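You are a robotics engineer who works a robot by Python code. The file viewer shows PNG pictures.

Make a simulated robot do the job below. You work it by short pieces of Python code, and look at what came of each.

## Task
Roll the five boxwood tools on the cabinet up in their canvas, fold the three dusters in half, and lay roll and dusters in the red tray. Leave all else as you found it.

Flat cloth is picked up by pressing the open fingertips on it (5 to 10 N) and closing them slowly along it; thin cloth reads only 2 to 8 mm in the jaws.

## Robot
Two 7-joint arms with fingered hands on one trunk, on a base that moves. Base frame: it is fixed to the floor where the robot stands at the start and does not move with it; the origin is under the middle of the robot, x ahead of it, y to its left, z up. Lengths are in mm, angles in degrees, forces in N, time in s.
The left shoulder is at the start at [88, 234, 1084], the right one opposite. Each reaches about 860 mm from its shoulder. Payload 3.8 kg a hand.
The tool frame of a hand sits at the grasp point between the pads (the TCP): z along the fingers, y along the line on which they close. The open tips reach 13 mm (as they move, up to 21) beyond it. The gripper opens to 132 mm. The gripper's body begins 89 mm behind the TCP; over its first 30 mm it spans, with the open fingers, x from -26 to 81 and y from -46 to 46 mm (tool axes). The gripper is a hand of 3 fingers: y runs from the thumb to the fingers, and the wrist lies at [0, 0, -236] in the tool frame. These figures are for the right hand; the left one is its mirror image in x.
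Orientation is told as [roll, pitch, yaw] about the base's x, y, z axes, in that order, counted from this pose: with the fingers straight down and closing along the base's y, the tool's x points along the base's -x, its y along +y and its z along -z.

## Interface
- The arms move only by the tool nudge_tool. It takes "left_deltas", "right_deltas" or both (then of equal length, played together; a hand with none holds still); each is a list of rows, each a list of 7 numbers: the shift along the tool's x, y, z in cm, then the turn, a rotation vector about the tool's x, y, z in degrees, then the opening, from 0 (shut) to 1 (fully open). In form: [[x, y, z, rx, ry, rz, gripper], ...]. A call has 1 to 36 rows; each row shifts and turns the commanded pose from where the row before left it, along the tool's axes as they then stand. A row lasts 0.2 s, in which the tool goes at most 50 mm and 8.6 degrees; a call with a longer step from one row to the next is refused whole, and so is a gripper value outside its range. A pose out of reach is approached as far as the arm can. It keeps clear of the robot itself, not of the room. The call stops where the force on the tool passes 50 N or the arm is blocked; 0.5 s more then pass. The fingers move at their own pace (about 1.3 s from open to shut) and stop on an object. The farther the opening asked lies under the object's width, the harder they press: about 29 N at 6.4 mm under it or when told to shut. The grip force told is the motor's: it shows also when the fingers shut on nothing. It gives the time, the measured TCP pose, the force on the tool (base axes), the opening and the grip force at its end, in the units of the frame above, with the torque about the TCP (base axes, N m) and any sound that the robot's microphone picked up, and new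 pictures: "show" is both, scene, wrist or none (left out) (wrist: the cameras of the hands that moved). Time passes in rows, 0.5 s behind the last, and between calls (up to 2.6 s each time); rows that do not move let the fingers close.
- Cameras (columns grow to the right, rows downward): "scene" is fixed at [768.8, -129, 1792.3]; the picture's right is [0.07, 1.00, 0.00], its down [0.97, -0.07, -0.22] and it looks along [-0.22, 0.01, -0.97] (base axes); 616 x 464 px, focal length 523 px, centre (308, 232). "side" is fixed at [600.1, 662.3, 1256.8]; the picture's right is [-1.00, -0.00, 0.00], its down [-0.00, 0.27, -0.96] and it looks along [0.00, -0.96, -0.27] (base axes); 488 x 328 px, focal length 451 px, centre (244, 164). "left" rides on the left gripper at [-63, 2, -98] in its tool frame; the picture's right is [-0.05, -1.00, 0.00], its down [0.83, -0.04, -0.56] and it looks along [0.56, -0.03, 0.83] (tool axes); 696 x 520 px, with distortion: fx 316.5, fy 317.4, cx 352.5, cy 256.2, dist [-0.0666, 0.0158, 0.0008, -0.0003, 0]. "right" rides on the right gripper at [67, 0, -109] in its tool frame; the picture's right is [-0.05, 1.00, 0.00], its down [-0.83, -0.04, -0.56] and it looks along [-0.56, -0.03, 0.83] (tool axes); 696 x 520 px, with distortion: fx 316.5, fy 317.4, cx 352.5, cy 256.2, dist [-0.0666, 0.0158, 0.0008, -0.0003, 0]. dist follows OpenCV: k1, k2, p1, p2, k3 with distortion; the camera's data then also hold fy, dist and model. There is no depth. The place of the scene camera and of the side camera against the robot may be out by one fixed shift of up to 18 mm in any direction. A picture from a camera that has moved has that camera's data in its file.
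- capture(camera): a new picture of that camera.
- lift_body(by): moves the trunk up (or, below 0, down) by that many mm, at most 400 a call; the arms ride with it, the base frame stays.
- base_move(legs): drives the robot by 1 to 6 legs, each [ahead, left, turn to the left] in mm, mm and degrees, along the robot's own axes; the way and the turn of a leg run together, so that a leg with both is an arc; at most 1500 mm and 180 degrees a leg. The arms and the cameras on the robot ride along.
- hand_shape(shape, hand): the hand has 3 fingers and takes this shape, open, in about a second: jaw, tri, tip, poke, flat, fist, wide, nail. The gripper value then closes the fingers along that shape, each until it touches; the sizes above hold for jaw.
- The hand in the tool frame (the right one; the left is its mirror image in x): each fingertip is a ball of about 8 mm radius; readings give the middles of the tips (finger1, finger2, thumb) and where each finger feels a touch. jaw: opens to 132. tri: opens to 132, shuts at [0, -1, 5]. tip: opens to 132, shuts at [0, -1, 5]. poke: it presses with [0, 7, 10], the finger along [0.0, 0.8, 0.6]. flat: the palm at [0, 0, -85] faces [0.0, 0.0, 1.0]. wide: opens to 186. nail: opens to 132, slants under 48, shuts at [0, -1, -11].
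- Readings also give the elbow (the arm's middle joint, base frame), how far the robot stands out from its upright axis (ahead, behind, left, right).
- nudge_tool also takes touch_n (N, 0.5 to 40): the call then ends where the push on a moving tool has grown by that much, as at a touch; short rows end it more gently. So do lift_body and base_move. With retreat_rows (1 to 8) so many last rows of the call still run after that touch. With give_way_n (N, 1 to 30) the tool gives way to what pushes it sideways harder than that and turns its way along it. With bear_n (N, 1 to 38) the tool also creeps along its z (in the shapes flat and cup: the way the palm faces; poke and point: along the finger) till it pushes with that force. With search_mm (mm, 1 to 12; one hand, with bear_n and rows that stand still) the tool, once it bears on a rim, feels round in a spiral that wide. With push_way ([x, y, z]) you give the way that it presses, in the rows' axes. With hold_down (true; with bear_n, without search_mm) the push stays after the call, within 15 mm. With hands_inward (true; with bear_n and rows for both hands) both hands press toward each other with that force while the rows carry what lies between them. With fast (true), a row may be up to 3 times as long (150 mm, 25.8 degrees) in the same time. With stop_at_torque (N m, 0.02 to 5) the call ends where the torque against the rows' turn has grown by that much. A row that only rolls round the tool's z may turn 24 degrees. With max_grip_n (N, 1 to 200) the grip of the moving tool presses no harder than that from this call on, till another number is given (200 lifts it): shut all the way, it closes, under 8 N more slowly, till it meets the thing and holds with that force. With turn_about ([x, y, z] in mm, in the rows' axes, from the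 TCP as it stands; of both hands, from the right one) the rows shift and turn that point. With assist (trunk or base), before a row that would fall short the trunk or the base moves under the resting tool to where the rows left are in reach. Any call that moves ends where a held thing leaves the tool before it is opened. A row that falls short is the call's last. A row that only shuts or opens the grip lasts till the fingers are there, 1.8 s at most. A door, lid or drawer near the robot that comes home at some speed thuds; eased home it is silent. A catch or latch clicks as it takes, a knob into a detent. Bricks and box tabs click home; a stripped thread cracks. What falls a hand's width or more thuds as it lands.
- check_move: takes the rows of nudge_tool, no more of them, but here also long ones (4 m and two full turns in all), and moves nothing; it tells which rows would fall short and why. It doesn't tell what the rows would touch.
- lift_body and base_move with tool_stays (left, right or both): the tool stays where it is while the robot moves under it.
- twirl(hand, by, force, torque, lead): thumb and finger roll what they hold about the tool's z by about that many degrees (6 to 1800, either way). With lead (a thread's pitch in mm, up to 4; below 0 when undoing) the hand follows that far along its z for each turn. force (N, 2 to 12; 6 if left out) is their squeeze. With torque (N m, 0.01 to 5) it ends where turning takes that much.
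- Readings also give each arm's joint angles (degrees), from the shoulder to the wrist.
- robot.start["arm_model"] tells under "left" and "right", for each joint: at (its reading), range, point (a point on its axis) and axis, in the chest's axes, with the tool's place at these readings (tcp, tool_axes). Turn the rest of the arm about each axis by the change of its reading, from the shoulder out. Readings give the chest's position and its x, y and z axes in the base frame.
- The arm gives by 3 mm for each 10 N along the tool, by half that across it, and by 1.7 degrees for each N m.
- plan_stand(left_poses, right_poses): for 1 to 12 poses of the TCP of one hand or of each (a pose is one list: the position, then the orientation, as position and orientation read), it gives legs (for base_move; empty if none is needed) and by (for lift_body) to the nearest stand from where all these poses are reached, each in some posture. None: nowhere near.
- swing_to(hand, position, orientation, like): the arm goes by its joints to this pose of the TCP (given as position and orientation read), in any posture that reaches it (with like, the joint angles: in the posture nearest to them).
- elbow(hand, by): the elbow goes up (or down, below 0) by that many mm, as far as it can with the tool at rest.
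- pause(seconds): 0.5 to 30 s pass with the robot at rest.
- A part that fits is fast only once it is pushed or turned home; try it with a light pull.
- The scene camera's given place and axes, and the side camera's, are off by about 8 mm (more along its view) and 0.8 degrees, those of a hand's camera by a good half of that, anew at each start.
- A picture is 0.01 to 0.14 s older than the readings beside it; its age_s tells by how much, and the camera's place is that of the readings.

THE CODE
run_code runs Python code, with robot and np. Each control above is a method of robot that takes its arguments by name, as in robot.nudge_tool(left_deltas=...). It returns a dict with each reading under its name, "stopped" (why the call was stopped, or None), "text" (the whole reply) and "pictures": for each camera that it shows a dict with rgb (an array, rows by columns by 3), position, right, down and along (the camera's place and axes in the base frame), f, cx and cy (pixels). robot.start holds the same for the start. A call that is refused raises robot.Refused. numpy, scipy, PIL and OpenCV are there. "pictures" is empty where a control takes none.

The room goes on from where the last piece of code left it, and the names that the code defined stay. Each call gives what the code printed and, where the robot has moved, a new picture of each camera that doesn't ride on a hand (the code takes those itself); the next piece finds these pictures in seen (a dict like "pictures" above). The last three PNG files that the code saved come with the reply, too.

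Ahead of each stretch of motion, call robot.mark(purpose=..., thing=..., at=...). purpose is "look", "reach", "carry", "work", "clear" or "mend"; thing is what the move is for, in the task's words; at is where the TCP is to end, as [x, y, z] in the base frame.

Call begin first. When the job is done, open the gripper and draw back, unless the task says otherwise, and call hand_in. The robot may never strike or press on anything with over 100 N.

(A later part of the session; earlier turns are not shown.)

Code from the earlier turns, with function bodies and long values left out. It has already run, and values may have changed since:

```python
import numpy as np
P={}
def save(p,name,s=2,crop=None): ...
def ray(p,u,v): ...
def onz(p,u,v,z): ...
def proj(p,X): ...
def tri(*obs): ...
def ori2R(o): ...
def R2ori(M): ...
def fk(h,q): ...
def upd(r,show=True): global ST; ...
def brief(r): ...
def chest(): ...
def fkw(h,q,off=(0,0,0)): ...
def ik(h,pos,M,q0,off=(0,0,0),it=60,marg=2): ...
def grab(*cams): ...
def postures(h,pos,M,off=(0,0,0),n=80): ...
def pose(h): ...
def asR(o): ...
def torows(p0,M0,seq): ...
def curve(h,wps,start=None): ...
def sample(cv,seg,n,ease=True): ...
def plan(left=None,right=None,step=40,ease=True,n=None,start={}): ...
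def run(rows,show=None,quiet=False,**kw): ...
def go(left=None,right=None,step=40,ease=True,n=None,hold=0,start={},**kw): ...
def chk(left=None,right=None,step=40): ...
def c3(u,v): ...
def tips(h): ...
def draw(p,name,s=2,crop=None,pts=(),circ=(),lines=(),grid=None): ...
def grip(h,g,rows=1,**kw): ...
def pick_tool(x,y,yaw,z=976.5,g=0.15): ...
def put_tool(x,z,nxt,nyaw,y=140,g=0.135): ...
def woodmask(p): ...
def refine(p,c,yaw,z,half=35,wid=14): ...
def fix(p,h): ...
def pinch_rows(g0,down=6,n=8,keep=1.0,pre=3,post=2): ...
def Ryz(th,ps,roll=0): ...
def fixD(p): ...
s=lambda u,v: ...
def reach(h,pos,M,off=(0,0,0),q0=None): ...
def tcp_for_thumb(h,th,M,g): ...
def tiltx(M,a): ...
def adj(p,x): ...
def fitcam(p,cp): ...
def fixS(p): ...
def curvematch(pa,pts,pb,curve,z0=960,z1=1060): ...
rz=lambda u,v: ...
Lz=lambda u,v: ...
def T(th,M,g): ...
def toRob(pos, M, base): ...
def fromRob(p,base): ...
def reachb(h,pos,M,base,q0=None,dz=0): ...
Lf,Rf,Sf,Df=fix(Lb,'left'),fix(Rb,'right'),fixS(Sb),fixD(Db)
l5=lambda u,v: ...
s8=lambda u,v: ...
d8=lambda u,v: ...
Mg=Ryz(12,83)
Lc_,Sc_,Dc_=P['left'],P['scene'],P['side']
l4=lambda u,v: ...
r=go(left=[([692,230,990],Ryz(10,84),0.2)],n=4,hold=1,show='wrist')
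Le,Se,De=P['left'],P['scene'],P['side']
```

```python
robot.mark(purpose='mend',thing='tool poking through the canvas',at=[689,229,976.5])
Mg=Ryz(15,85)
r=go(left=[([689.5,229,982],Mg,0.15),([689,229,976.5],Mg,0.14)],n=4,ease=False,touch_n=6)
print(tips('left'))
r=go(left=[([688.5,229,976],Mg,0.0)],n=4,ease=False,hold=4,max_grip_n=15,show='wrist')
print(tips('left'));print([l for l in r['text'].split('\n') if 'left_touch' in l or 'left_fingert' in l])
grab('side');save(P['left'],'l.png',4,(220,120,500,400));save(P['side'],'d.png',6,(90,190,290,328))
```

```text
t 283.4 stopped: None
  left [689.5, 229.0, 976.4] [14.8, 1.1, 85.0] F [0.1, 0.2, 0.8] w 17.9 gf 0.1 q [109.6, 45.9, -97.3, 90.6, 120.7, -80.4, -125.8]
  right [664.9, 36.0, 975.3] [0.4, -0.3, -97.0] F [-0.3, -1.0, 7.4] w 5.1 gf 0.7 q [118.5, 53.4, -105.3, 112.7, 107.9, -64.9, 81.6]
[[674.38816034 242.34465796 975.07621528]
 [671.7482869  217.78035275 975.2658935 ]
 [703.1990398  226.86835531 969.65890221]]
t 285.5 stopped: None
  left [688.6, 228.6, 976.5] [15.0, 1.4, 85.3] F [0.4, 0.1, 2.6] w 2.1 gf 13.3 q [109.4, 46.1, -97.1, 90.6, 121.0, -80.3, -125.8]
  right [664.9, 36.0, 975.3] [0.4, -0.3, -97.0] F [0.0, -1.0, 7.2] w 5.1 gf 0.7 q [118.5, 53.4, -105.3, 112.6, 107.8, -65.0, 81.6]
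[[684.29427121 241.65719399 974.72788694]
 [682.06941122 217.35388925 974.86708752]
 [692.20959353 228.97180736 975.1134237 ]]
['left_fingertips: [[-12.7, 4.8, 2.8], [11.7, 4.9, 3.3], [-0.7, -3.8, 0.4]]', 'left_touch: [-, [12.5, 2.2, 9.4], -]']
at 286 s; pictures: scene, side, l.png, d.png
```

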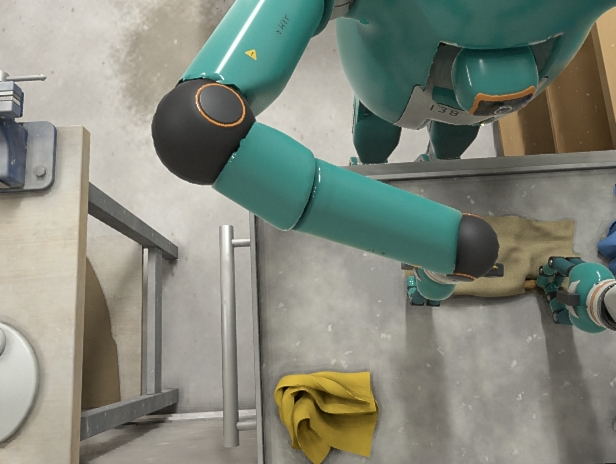

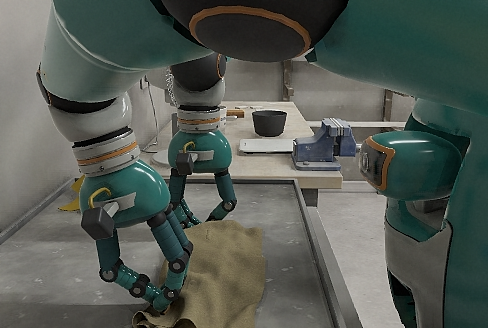

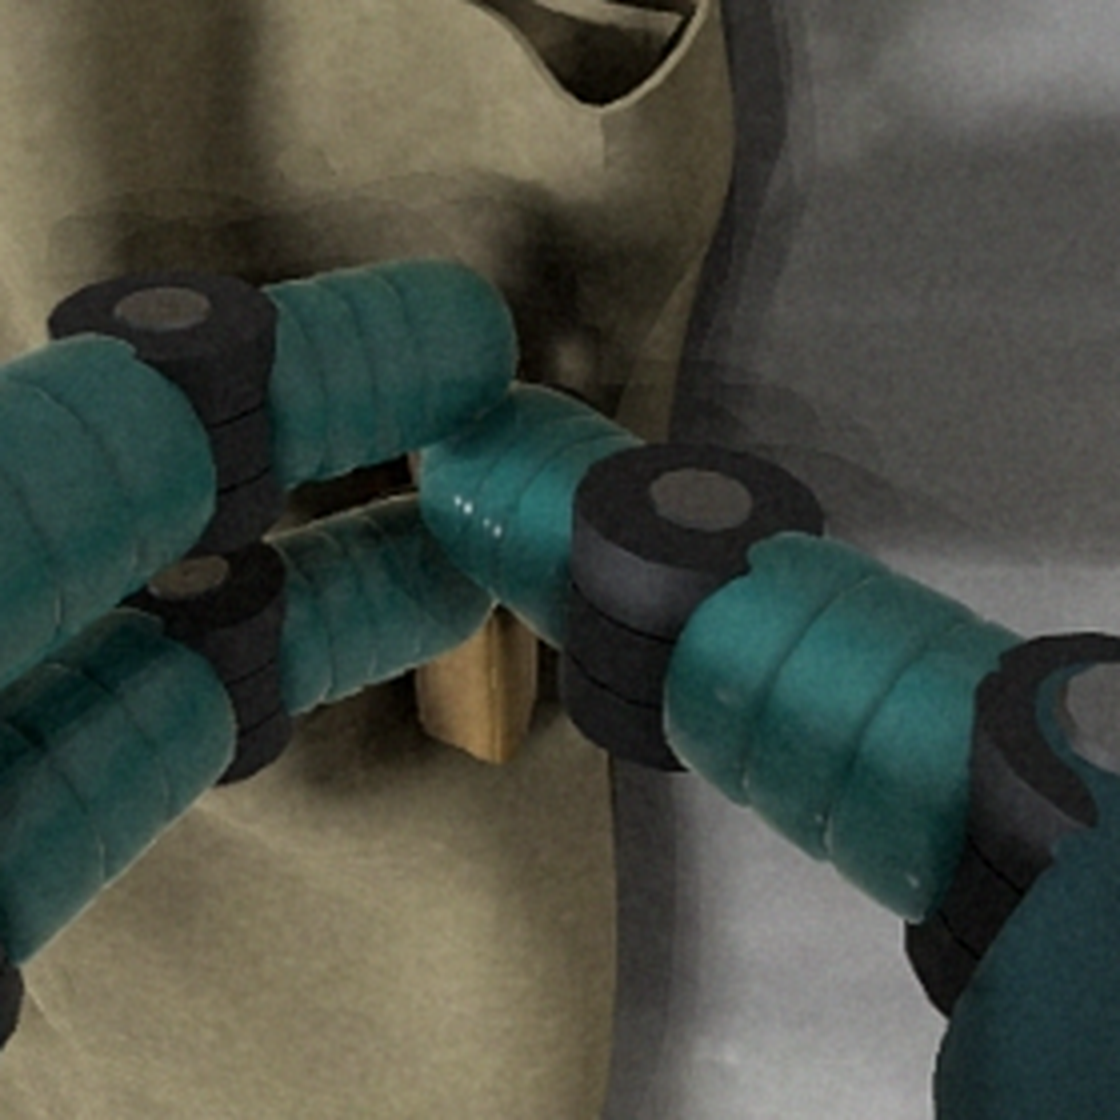

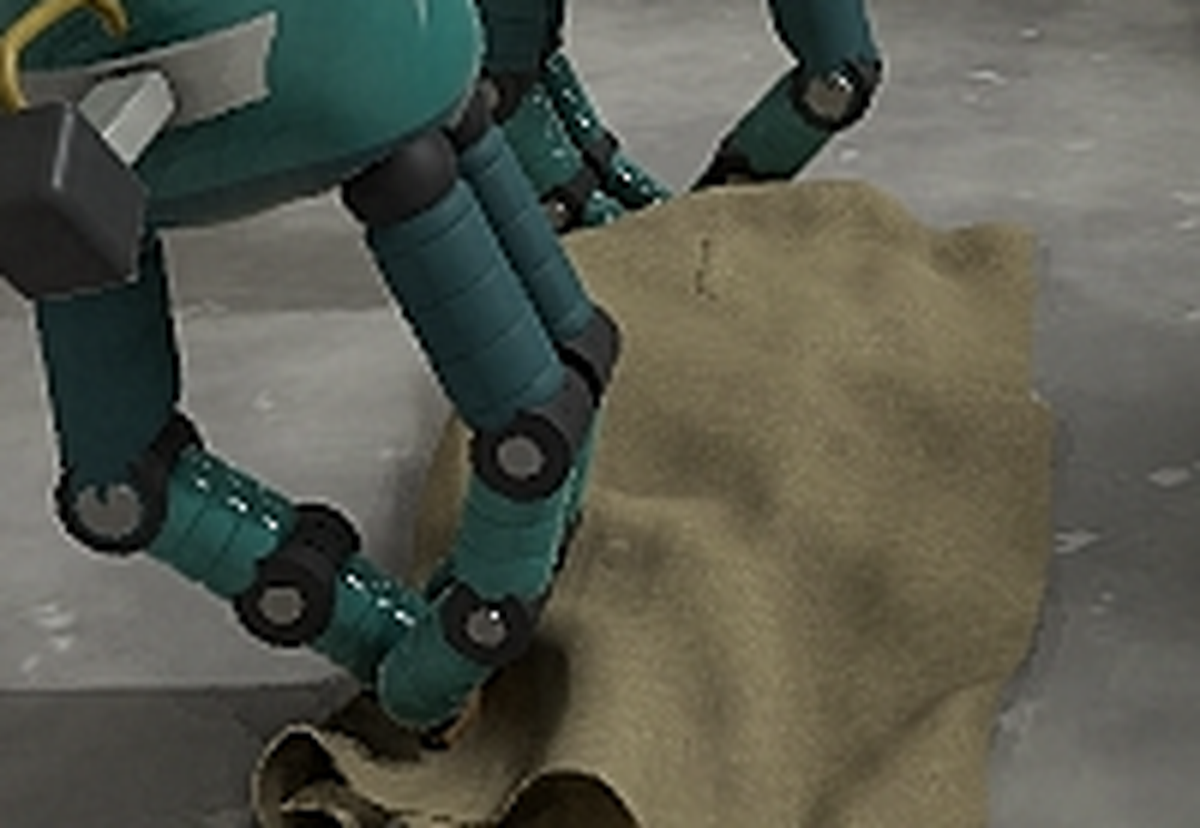

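```python
robot.mark(purpose='mend',thing='tool poking through the canvas',at=[690,256,976])
p0_,M0_=pose('left')
d=M0_.T@np.array([0.08,1,0])*0.35
rows=[[0,0,0,0,0,0,0]]*2+[[d[0],d[1],d[2],0,0,0,0]]*8
r=run({'left':rows},bear_n=3,show='wrist')
print(tips('left'));print([l for l in r['text'].split('\n') if 'left_touch' in l or 'left_fingert' in l])
grab('side','scene');save(P['left'],'l.png',3,(180,60,520,460));save(P['side'],'d.png',6,(90,190,290,328));draw(fixS(P['scene']),'s.png',8,(440,205,600,315),grid=(970,range(500,801,25),range(-50,401,25)))
```

```text
t 287.1 stopped: stopped in row 5 (left hand): the held thing left the tool; the commanded pose is now the measured one
  left [689.3, 232.2, 977.4] [15.1, 1.4, 85.3] F [0.3, 0.3, 0.6] w 0.0 gf 15.0 q [109.2, 46.6, -96.8, 90.7, 120.8, -80.7, -126.0]
  right [665.0, 36.2, 975.2] [0.4, -0.3, -97.0] F [-0.3, -1.1, 9.2] w 5.3 gf 0.7 q [118.5, 53.4, -105.2, 112.7, 107.8, -64.9, 81.6]
[[686.21105538 244.6017505  973.4433593 ]
 [685.08712883 219.9528914  975.46091581]
 [691.20729496 231.98225684 974.91508272]]
['left_fingertips: [[-12.2, 3.0, 4.6], [12.5, 2.5, 3.0], [0.0, -2.5, 1.9]]']
at 287 s; pictures: scene, side, l.png, d.png, s.png
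```

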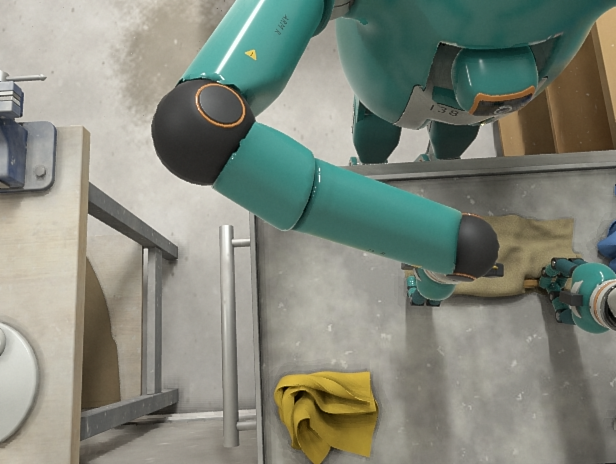

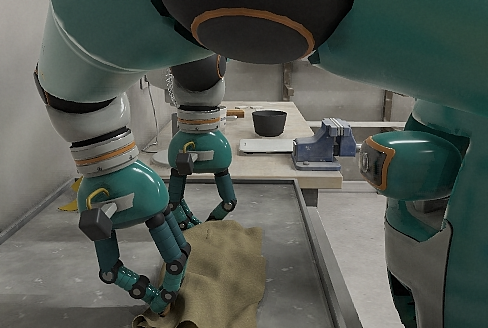

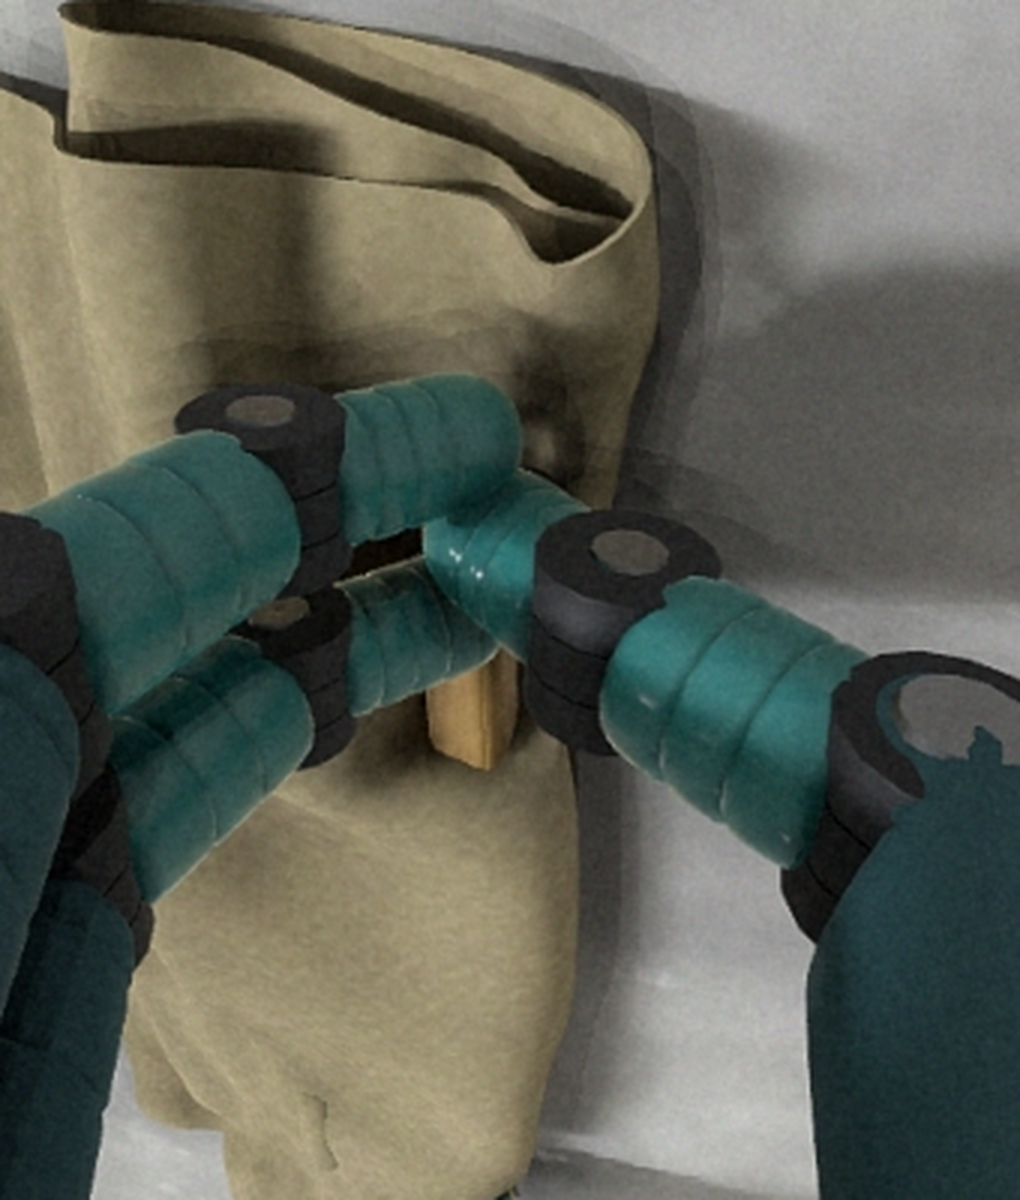

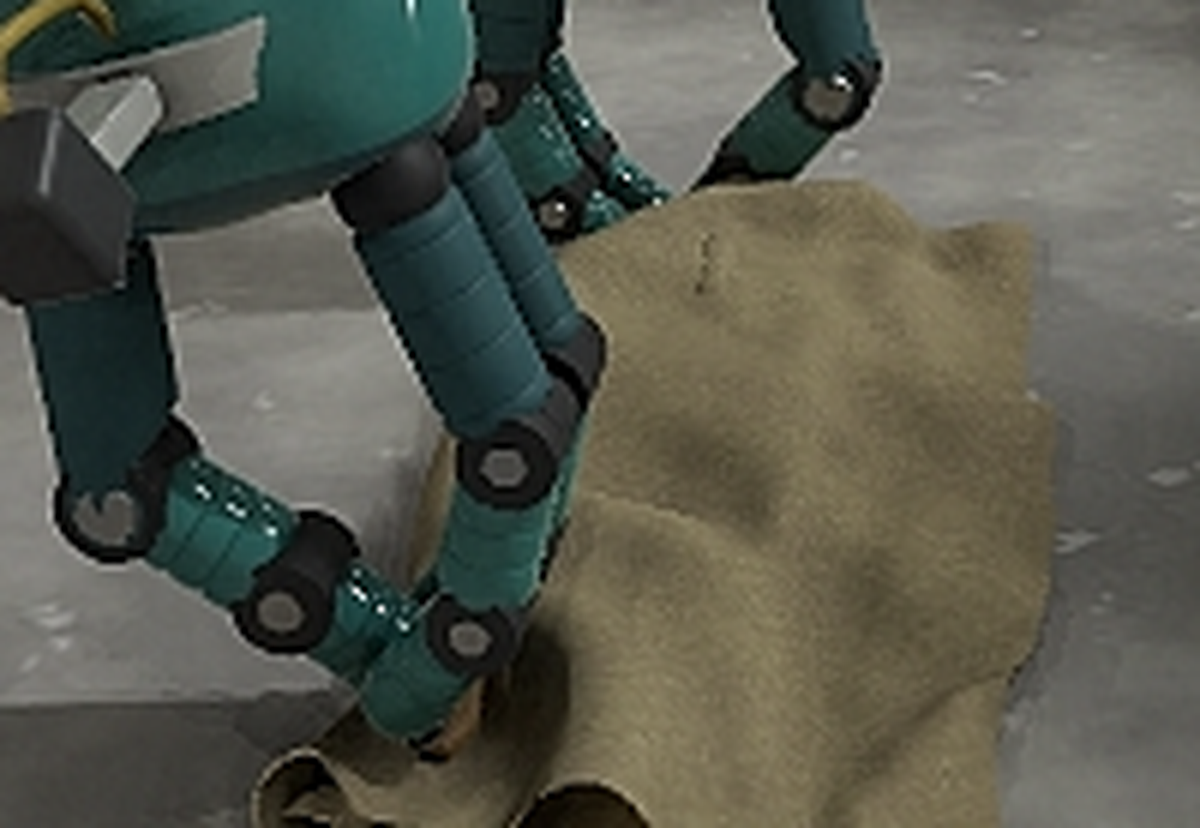

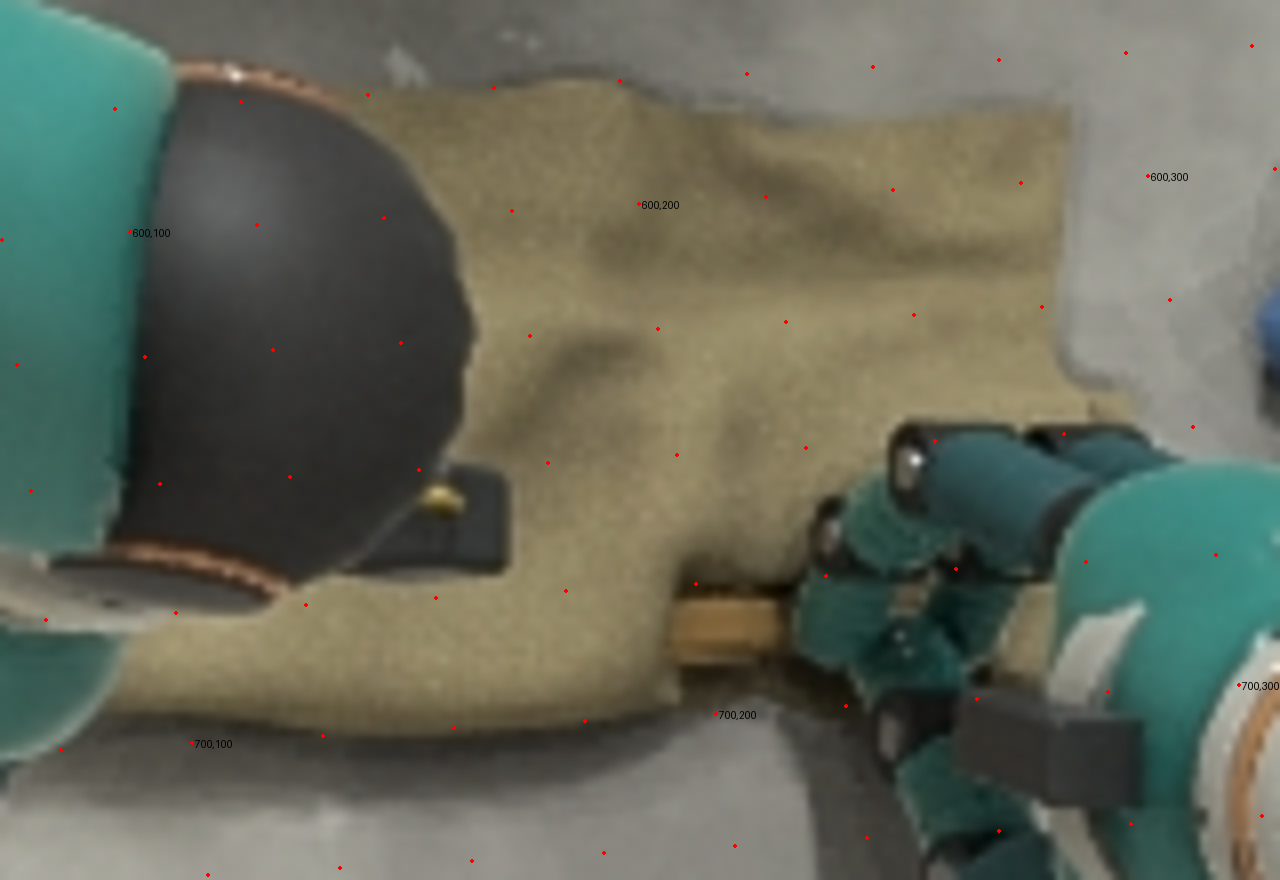

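```python
robot.mark(purpose='mend',thing='tool poking through the canvas',at=[690,256,975])
p0_,M0_=pose('left')
d=M0_.T@np.array([0.05,1,0])*0.3
rows=[[0,0,0.1,0,0,0,0.03]]+[[0,0,0,0,0,0,0.03]]*2+[[d[0],d[1],d[2],0,0,0,0.03]]*8
r=run({'left':rows},bear_n=3,show='wrist')
print(tips('left'));print([l for l in r['text'].split('\n') if 'left_touch' in l or 'left_fingert' in l])
grab('side','scene');save(P['left'],'l.png',3,(180,60,520,460));save(P['side'],'d.png',6,(90,190,290,328));draw(fixS(P['scene']),'s.png',8,(440,205,600,315),grid=(970,range(500,801,25),range(-50,401,25)))
```

```text
t 289.8 stopped: None
  left [688.9, 255.8, 974.5] [15.0, 1.5, 85.3] F [-0.2, -0.9, 4.3] w 3.9 gf 0.1 q [108.0, 50.1, -96.7, 92.7, 119.6, -80.8, -127.5]
  right [664.9, 36.1, 975.2] [0.4, -0.3, -97.0] F [-0.1, -0.7, 9.2] w 5.3 gf 0.7 q [118.4, 53.4, -105.2, 112.6, 107.8, -64.9, 81.6]
[[680.42076688 268.5755434  971.96660377]
 [677.47863091 244.43147807 972.13377151]
 [697.93166055 254.36396878 967.20637799]]
['left_fingertips: [[-12.1, 8.6, 4.6], [12.2, 9.4, 5.3], [0.5, -10.7, 4.7]]']
at 290 s; pictures: scene, side, l.png, d.png, s.png
```

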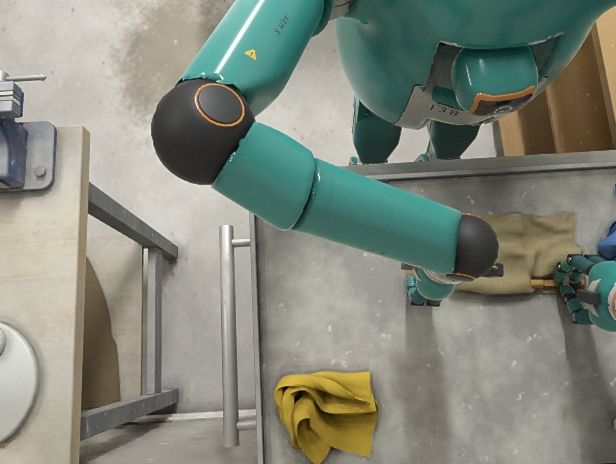

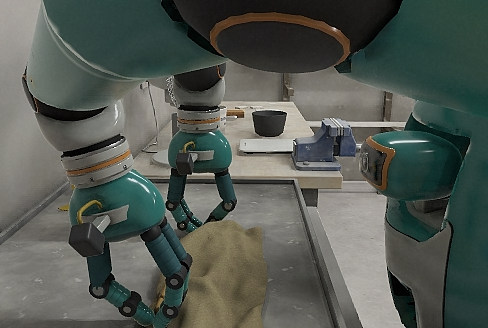

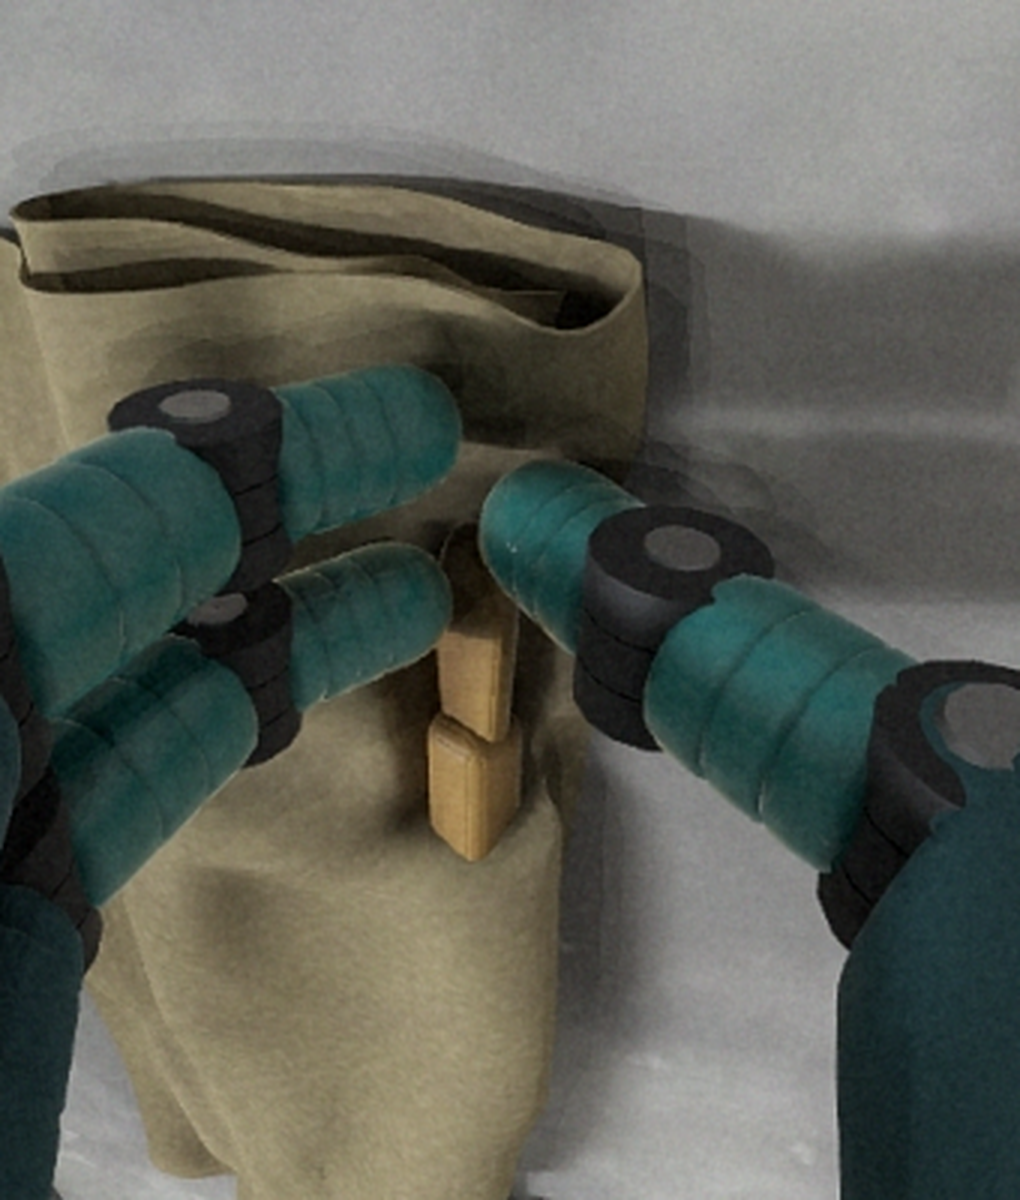

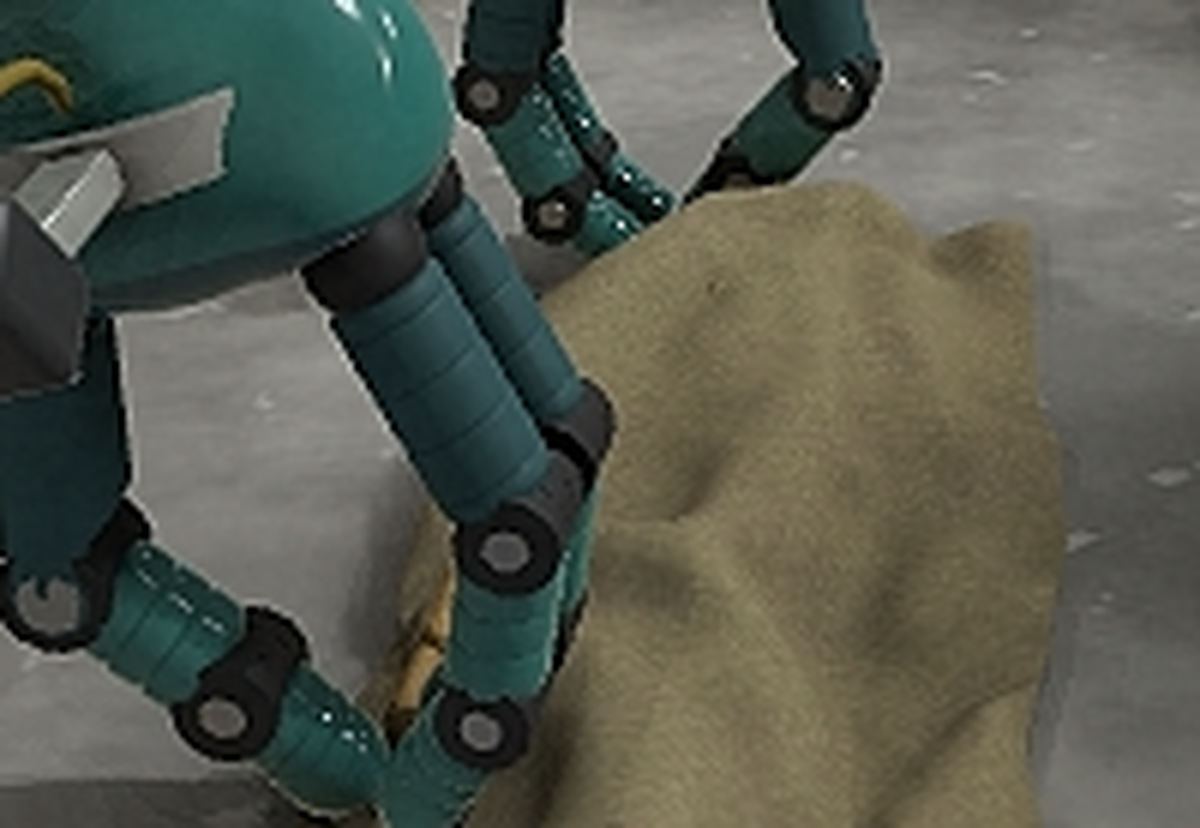

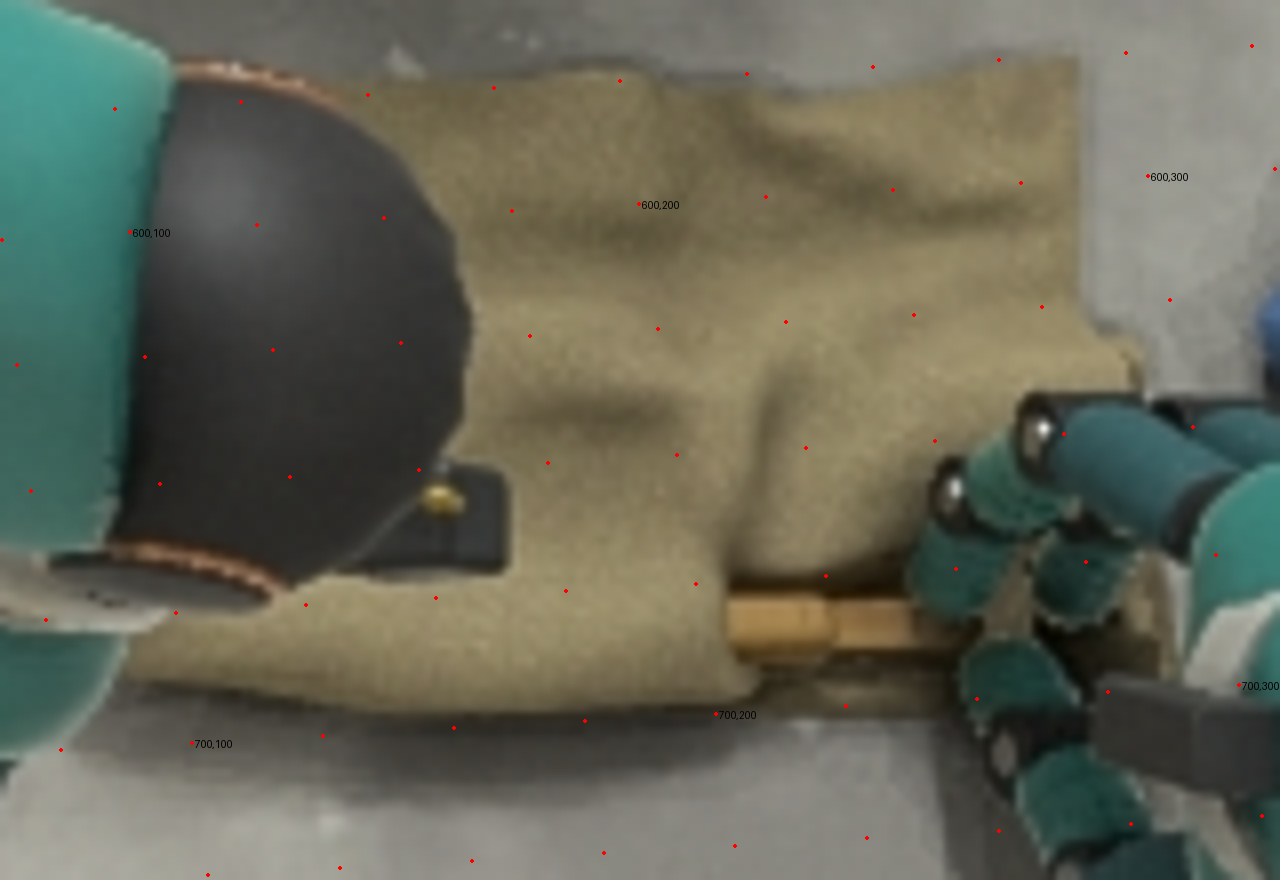

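```python
Lg=P['left']
robot.mark(purpose='mend',thing='tool poking through the canvas',at=[686,222,988])
Mg=Ryz(3,86)
r=go(left=[([689,252,988],Ryz(12,86),0.08),([686,222,990],Mg,0.19)],step=14,hold=1,show='wrist')
Lh=P['left'];grab('side','scene')
draw(fix(Lh,'left'),'l.png',4,(220,120,500,400),grid=(970,range(660,721,10),range(190,271,10)));draw(fix(Lg,'left'),'l0.png',4,(220,160,500,440),grid=(970,range(660,721,10),range(190,271,10)));save(P['side'],'d.png',6,(90,190,290,328))
```

```text
t 291.8 stopped: None
  left [686.0, 222.2, 988.3] [3.2, 0.2, 85.9] F [-0.3, 0.2, -0.1] w 24.8 gf 0.1 q [112.6, 49.8, -96.2, 102.8, 110.6, -73.9, -113.9]
  right [665.0, 36.2, 975.2] [0.4, -0.3, -97.0] F [-0.2, -1.2, 9.2] w 5.3 gf 0.1 q [118.4, 53.4, -105.1, 112.6, 107.8, -65.0, 81.6]
at 292 s; pictures: scene, side, l.png, l0.png, d.png
```

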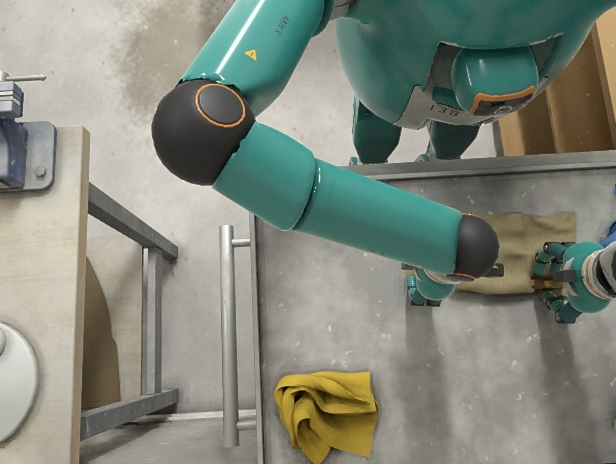

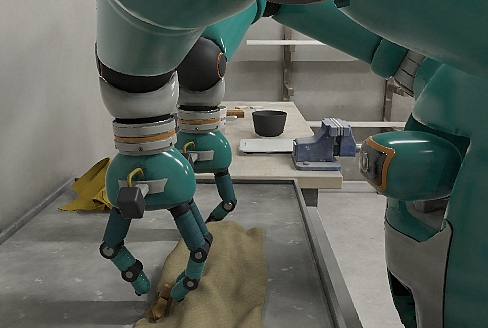

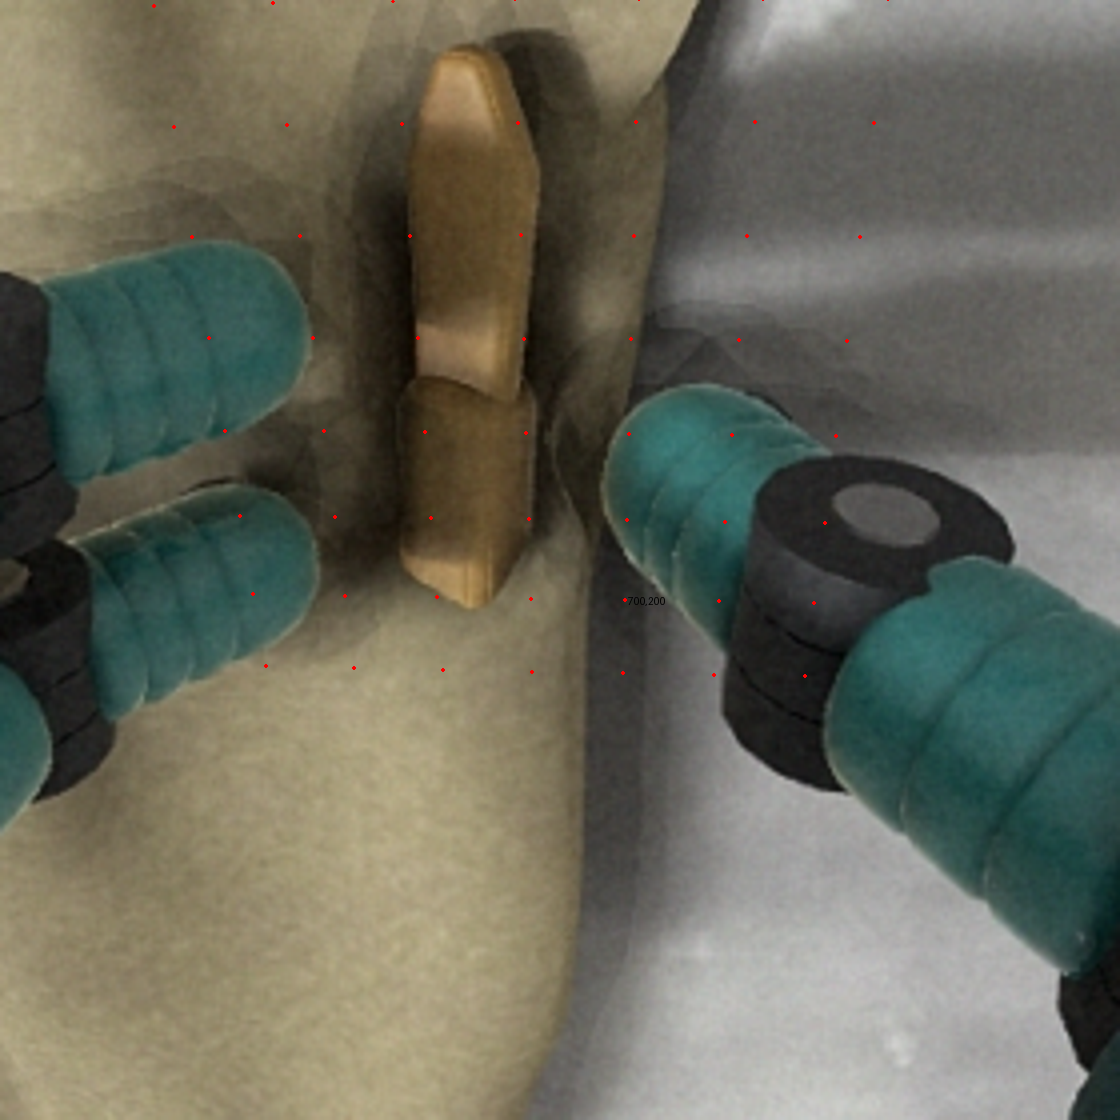

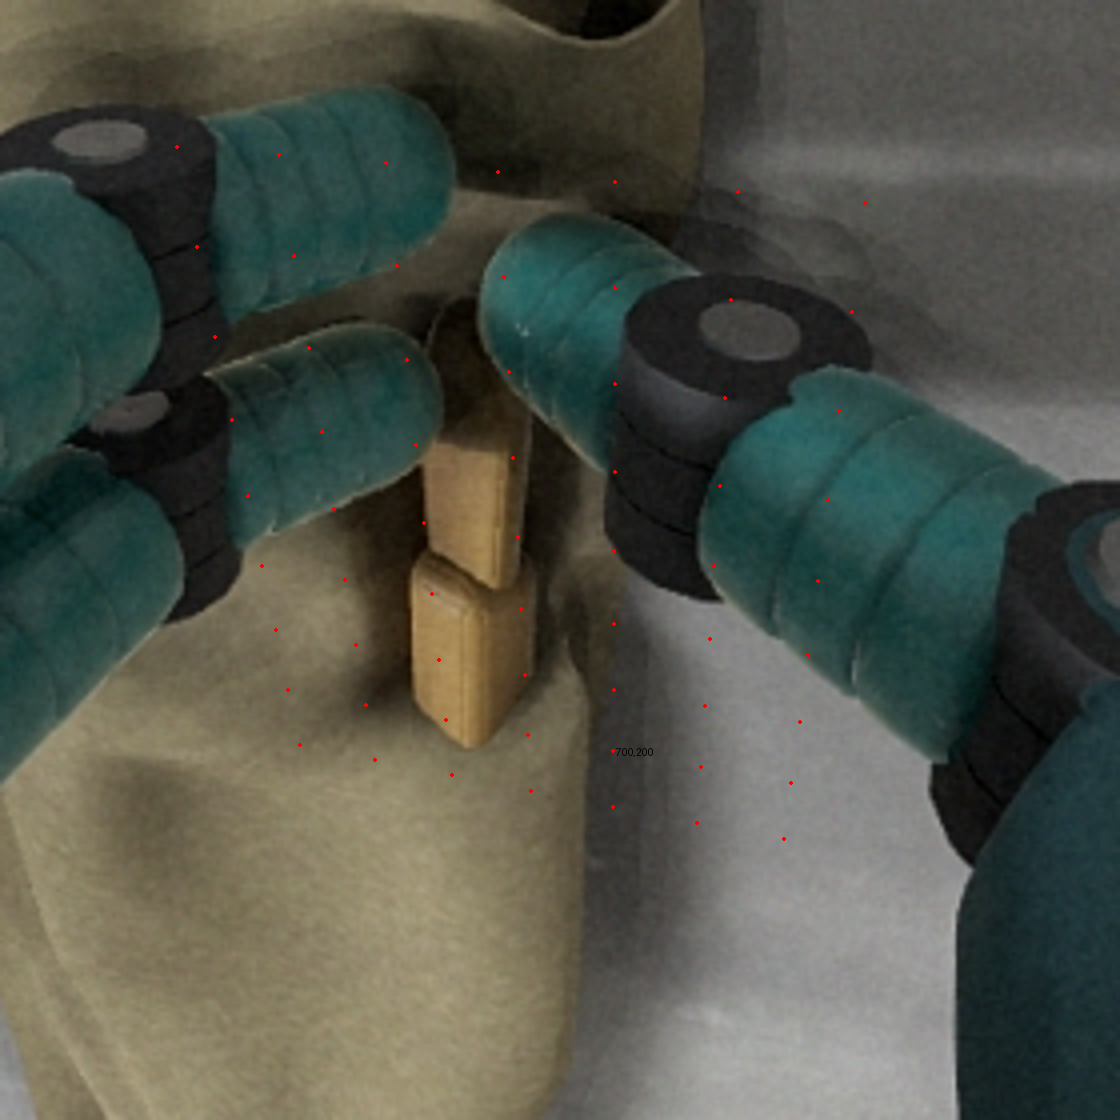

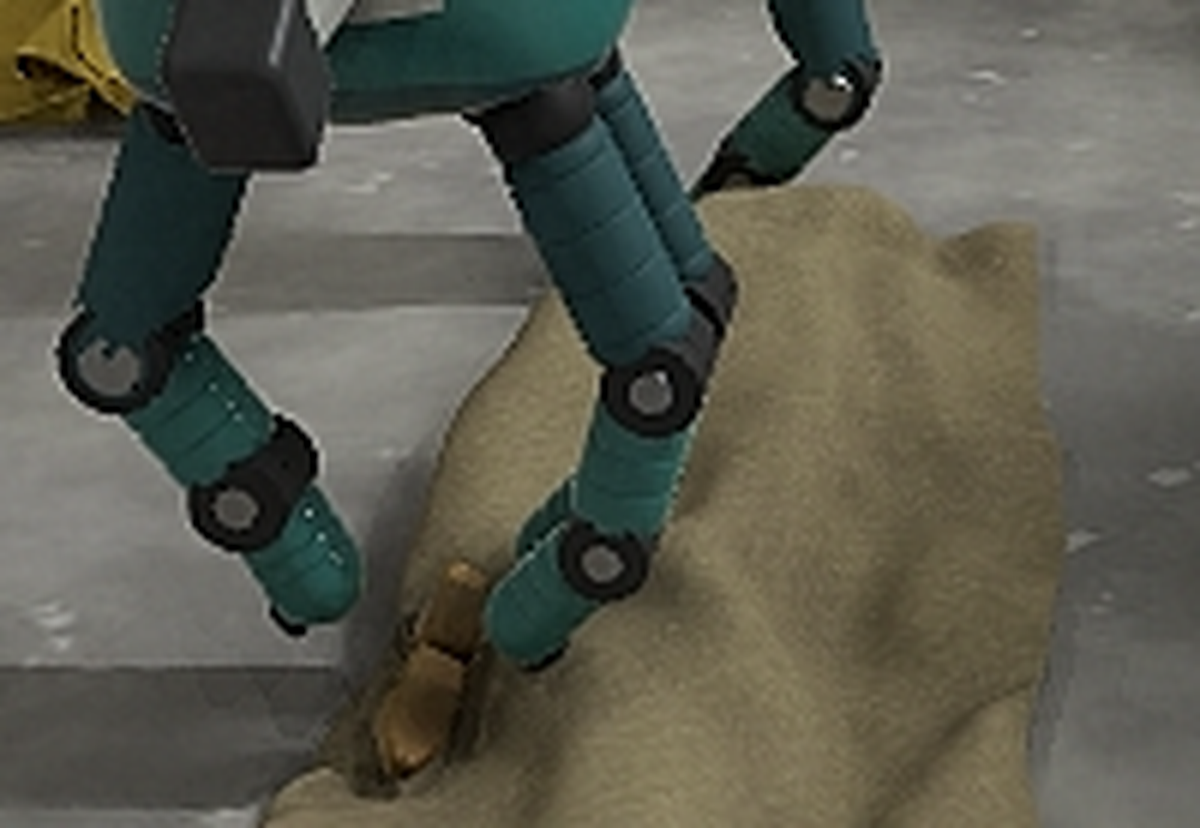

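```python
l4b=lambda u,v:(220+u/4-.5,160+v/4-.5)
print(tri((fix(Lh,'left'),*l4(478,607)),(fix(Lg,'left'),*l4b(470,745))),tri((fix(Lh,'left'),*l4(490,400)),(fix(Lg,'left'),*l4b(478,600))))
robot.mark(purpose='mend',thing='tool poking through the canvas',at=[685,225,974])
r=go(left=[([685.5,225,981],Mg,0.14),([685.5,225,973.5],Mg,0.13)],n=5,ease=False,touch_n=5)
print(tips('left'))
r=run({'left':[[0,0,0,0,0,0,g] for g in (0.1,0.07,0.04,0,0,0)]},max_grip_n=12,show='wrist')
print(tips('left'));print([l for l in r['text'].split('\n') if 'left_touch' in l or 'left_fingert' in l])
grab('side');save(P['left'],'l.png',4,(220,120,500,400));save(P['side'],'d.png',6,(90,190,290,328))
```

```text
(array([684.8, 202.6, 975.1]), [0.1, 0.1]) (array([687.3, 226.7, 976.3]), [0.2, 0.2])
t 293.5 stopped: stopped in row 5 (left hand): the force on the tool changed by as much as was asked; the commanded pose now lies on the row's line, as far along as the tool got
  left [685.6, 224.9, 978.0] [2.7, 0.3, 85.8] F [0.0, 0.7, 5.2] w 15.4 gf 4.9 q [112.1, 50.0, -97.4, 103.6, 109.4, -72.1, -113.5]
  right [665.0, 36.2, 975.2] [0.4, -0.3, -97.0] F [-0.1, -1.4, 9.4] w 5.3 gf 0.8 q [118.2, 53.3, -105.1, 112.5, 107.8, -65.0, 81.6]
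[[674.22333135 238.75389098 974.81078142]
 [670.7643547  214.64479612 975.31775806]
 [698.81158353 223.91127969 974.47204128]]
t 309.3 stopped: None
  left [685.7, 224.7, 978.3] [2.7, 0.3, 85.9] F [0.4, 0.3, 3.6] w 13.8 gf 5.3 q [112.2, 50.0, -97.4, 103.6, 109.4, -72.1, -113.5]
  right [664.9, 36.3, 975.2] [0.4, -0.3, -97.0] F [0.0, -1.5, 8.8] w 5.3 gf 1.2 q [118.0, 53.4, -104.9, 112.6, 107.6, -65.2, 81.7]
[[674.29916909 238.53401386 975.11078142]
 [670.88227599 214.41891866 975.61775806]
 [698.32488016 223.57877717 975.30079005]]
['left_fingertips: [[-13.0, 12.2, 3.7], [11.3, 13.9, 3.4], [0.2, -12.8, 2.4]]', 'left_touch: [-, [12.6, 9.3, 10.0], [1.1, -7.2, 6.3]]']
at 309 s; pictures: scene, side, l.png, d.png
```

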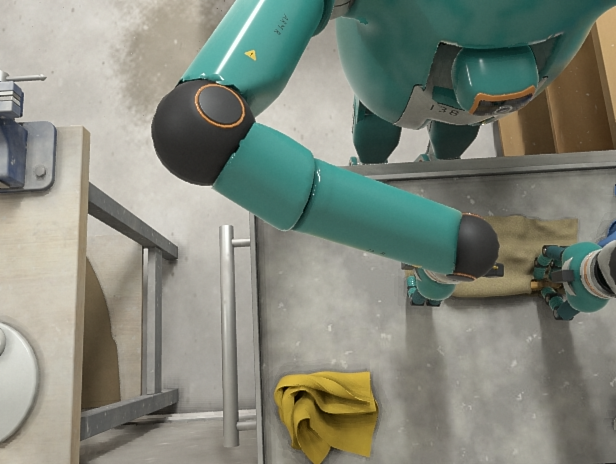

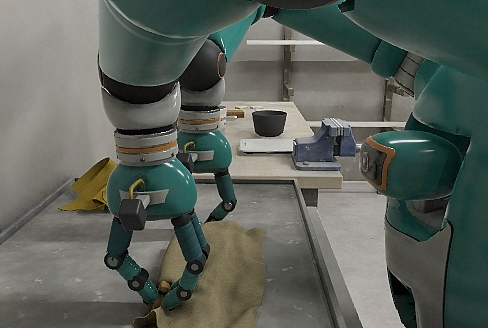

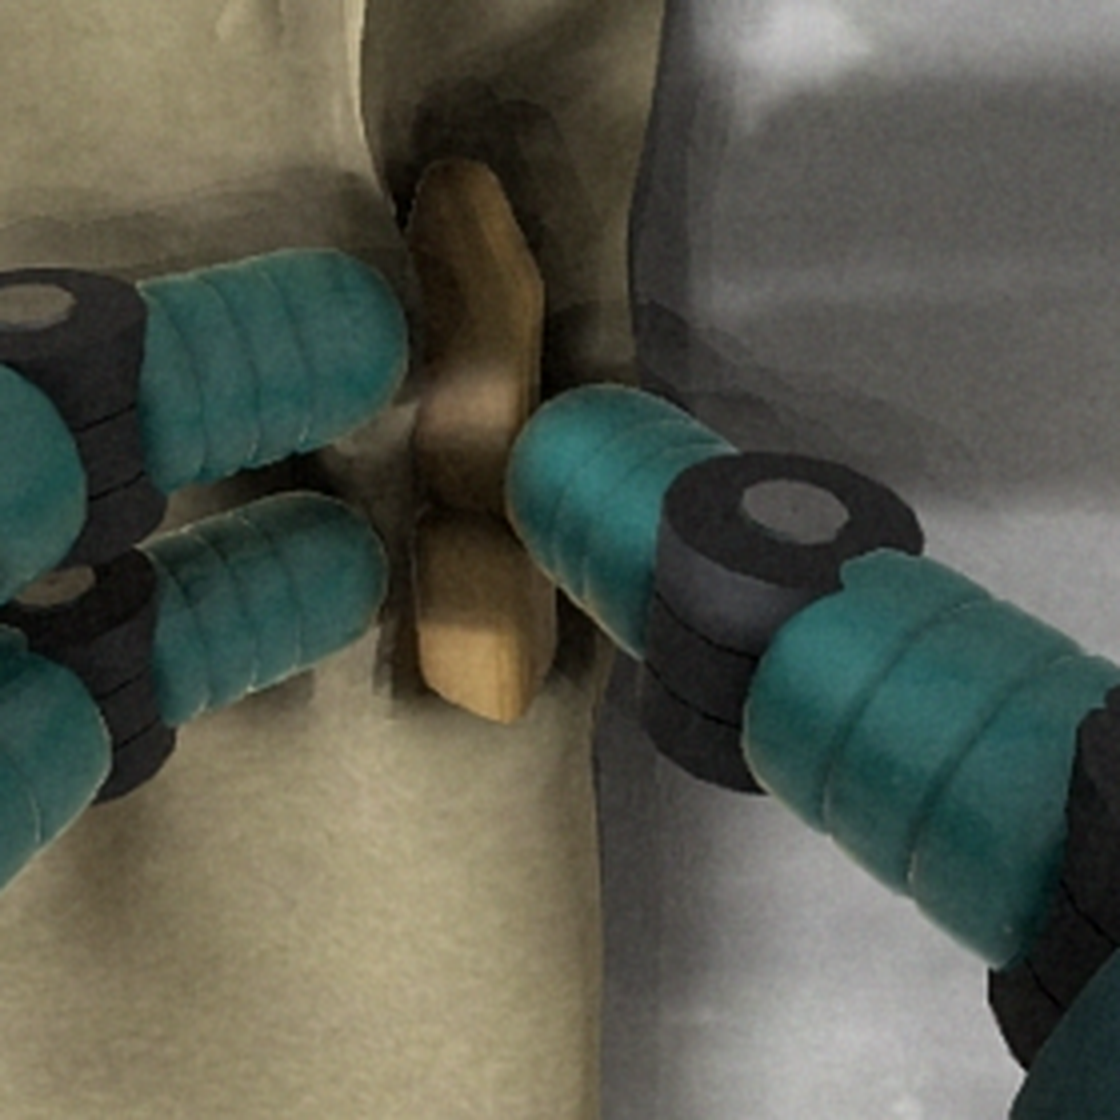

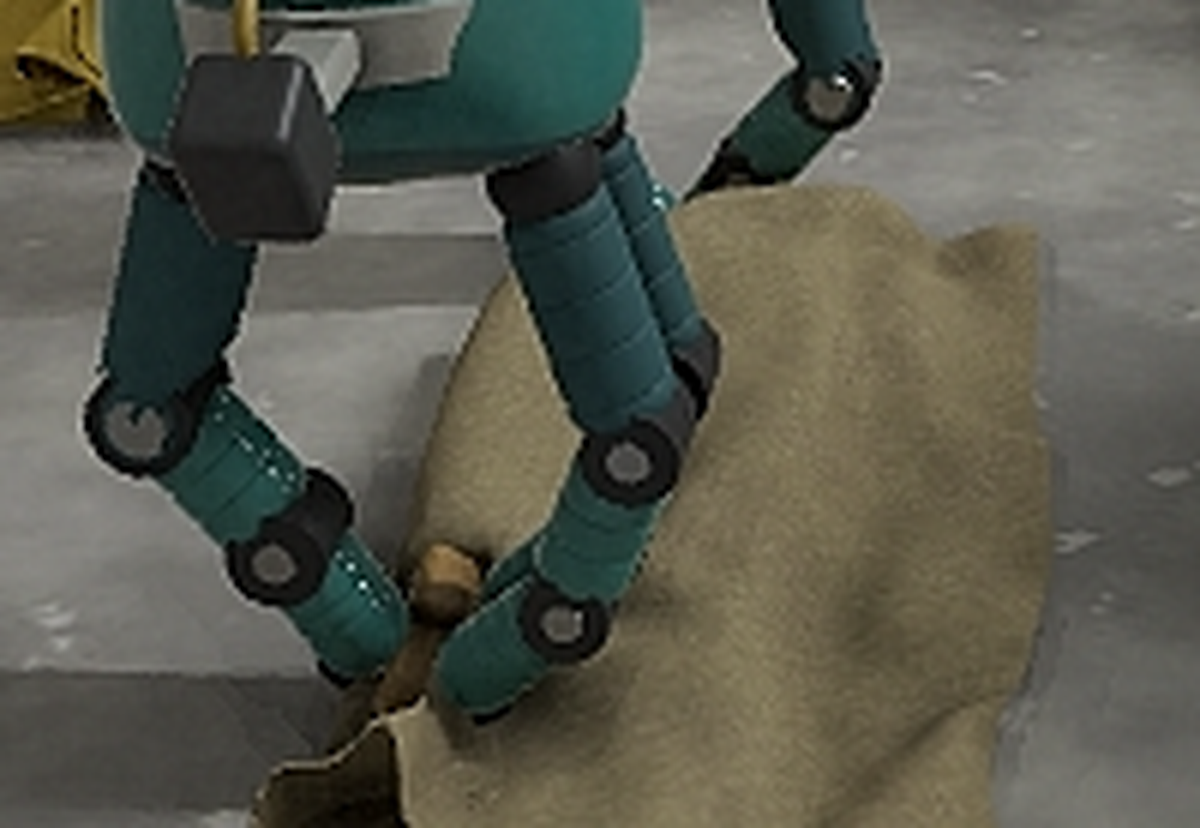

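```python
robot.mark(purpose='mend',thing='tool poking through the canvas',at=[687,260,978])
r=go(left=[([687,260,978],Mg,0.0)],n=9,ease=False,show='wrist')
print(tips('left'));print([l for l in r['text'].split('\n') if 'left_touch' in l or 'left_fingert' in l])
grab('side','scene');save(P['left'],'l.png',3,(180,100,520,500));save(P['side'],'d.png',6,(90,190,290,328));draw(fixS(P['scene']),'s.png',8,(440,205,600,315),grid=(970,range(500,801,25),range(-50,401,25)))
```

```text
t 311.8 stopped: None
  left [687.0, 260.1, 977.9] [3.0, 0.4, 86.1] F [-0.4, -1.1, 2.5] w 6.9 gf 5.2 q [110.7, 55.4, -97.4, 105.8, 108.6, -72.7, -116.4]
  right [664.9, 36.2, 975.3] [0.5, -0.2, -97.0] F [0.1, 0.1, 8.8] w 5.3 gf 0.8 q [118.0, 53.4, -104.8, 112.6, 107.6, -65.1, 81.7]
[[679.39959932 273.32449553 974.55087661]
 [675.01607109 248.66713621 974.86601363]
 [695.54808949 259.59752238 975.04733767]]
['left_fingertips: [[-12.7, 8.3, 3.7], [12.2, 11.0, 3.7], [-0.1, -8.7, 2.4]]', 'left_touch: [-, [12.0, 6.3, 9.0], [-0.3, -3.6, 7.8]]']
at 312 s; pictures: scene, side, l.png, d.png, s.png
```

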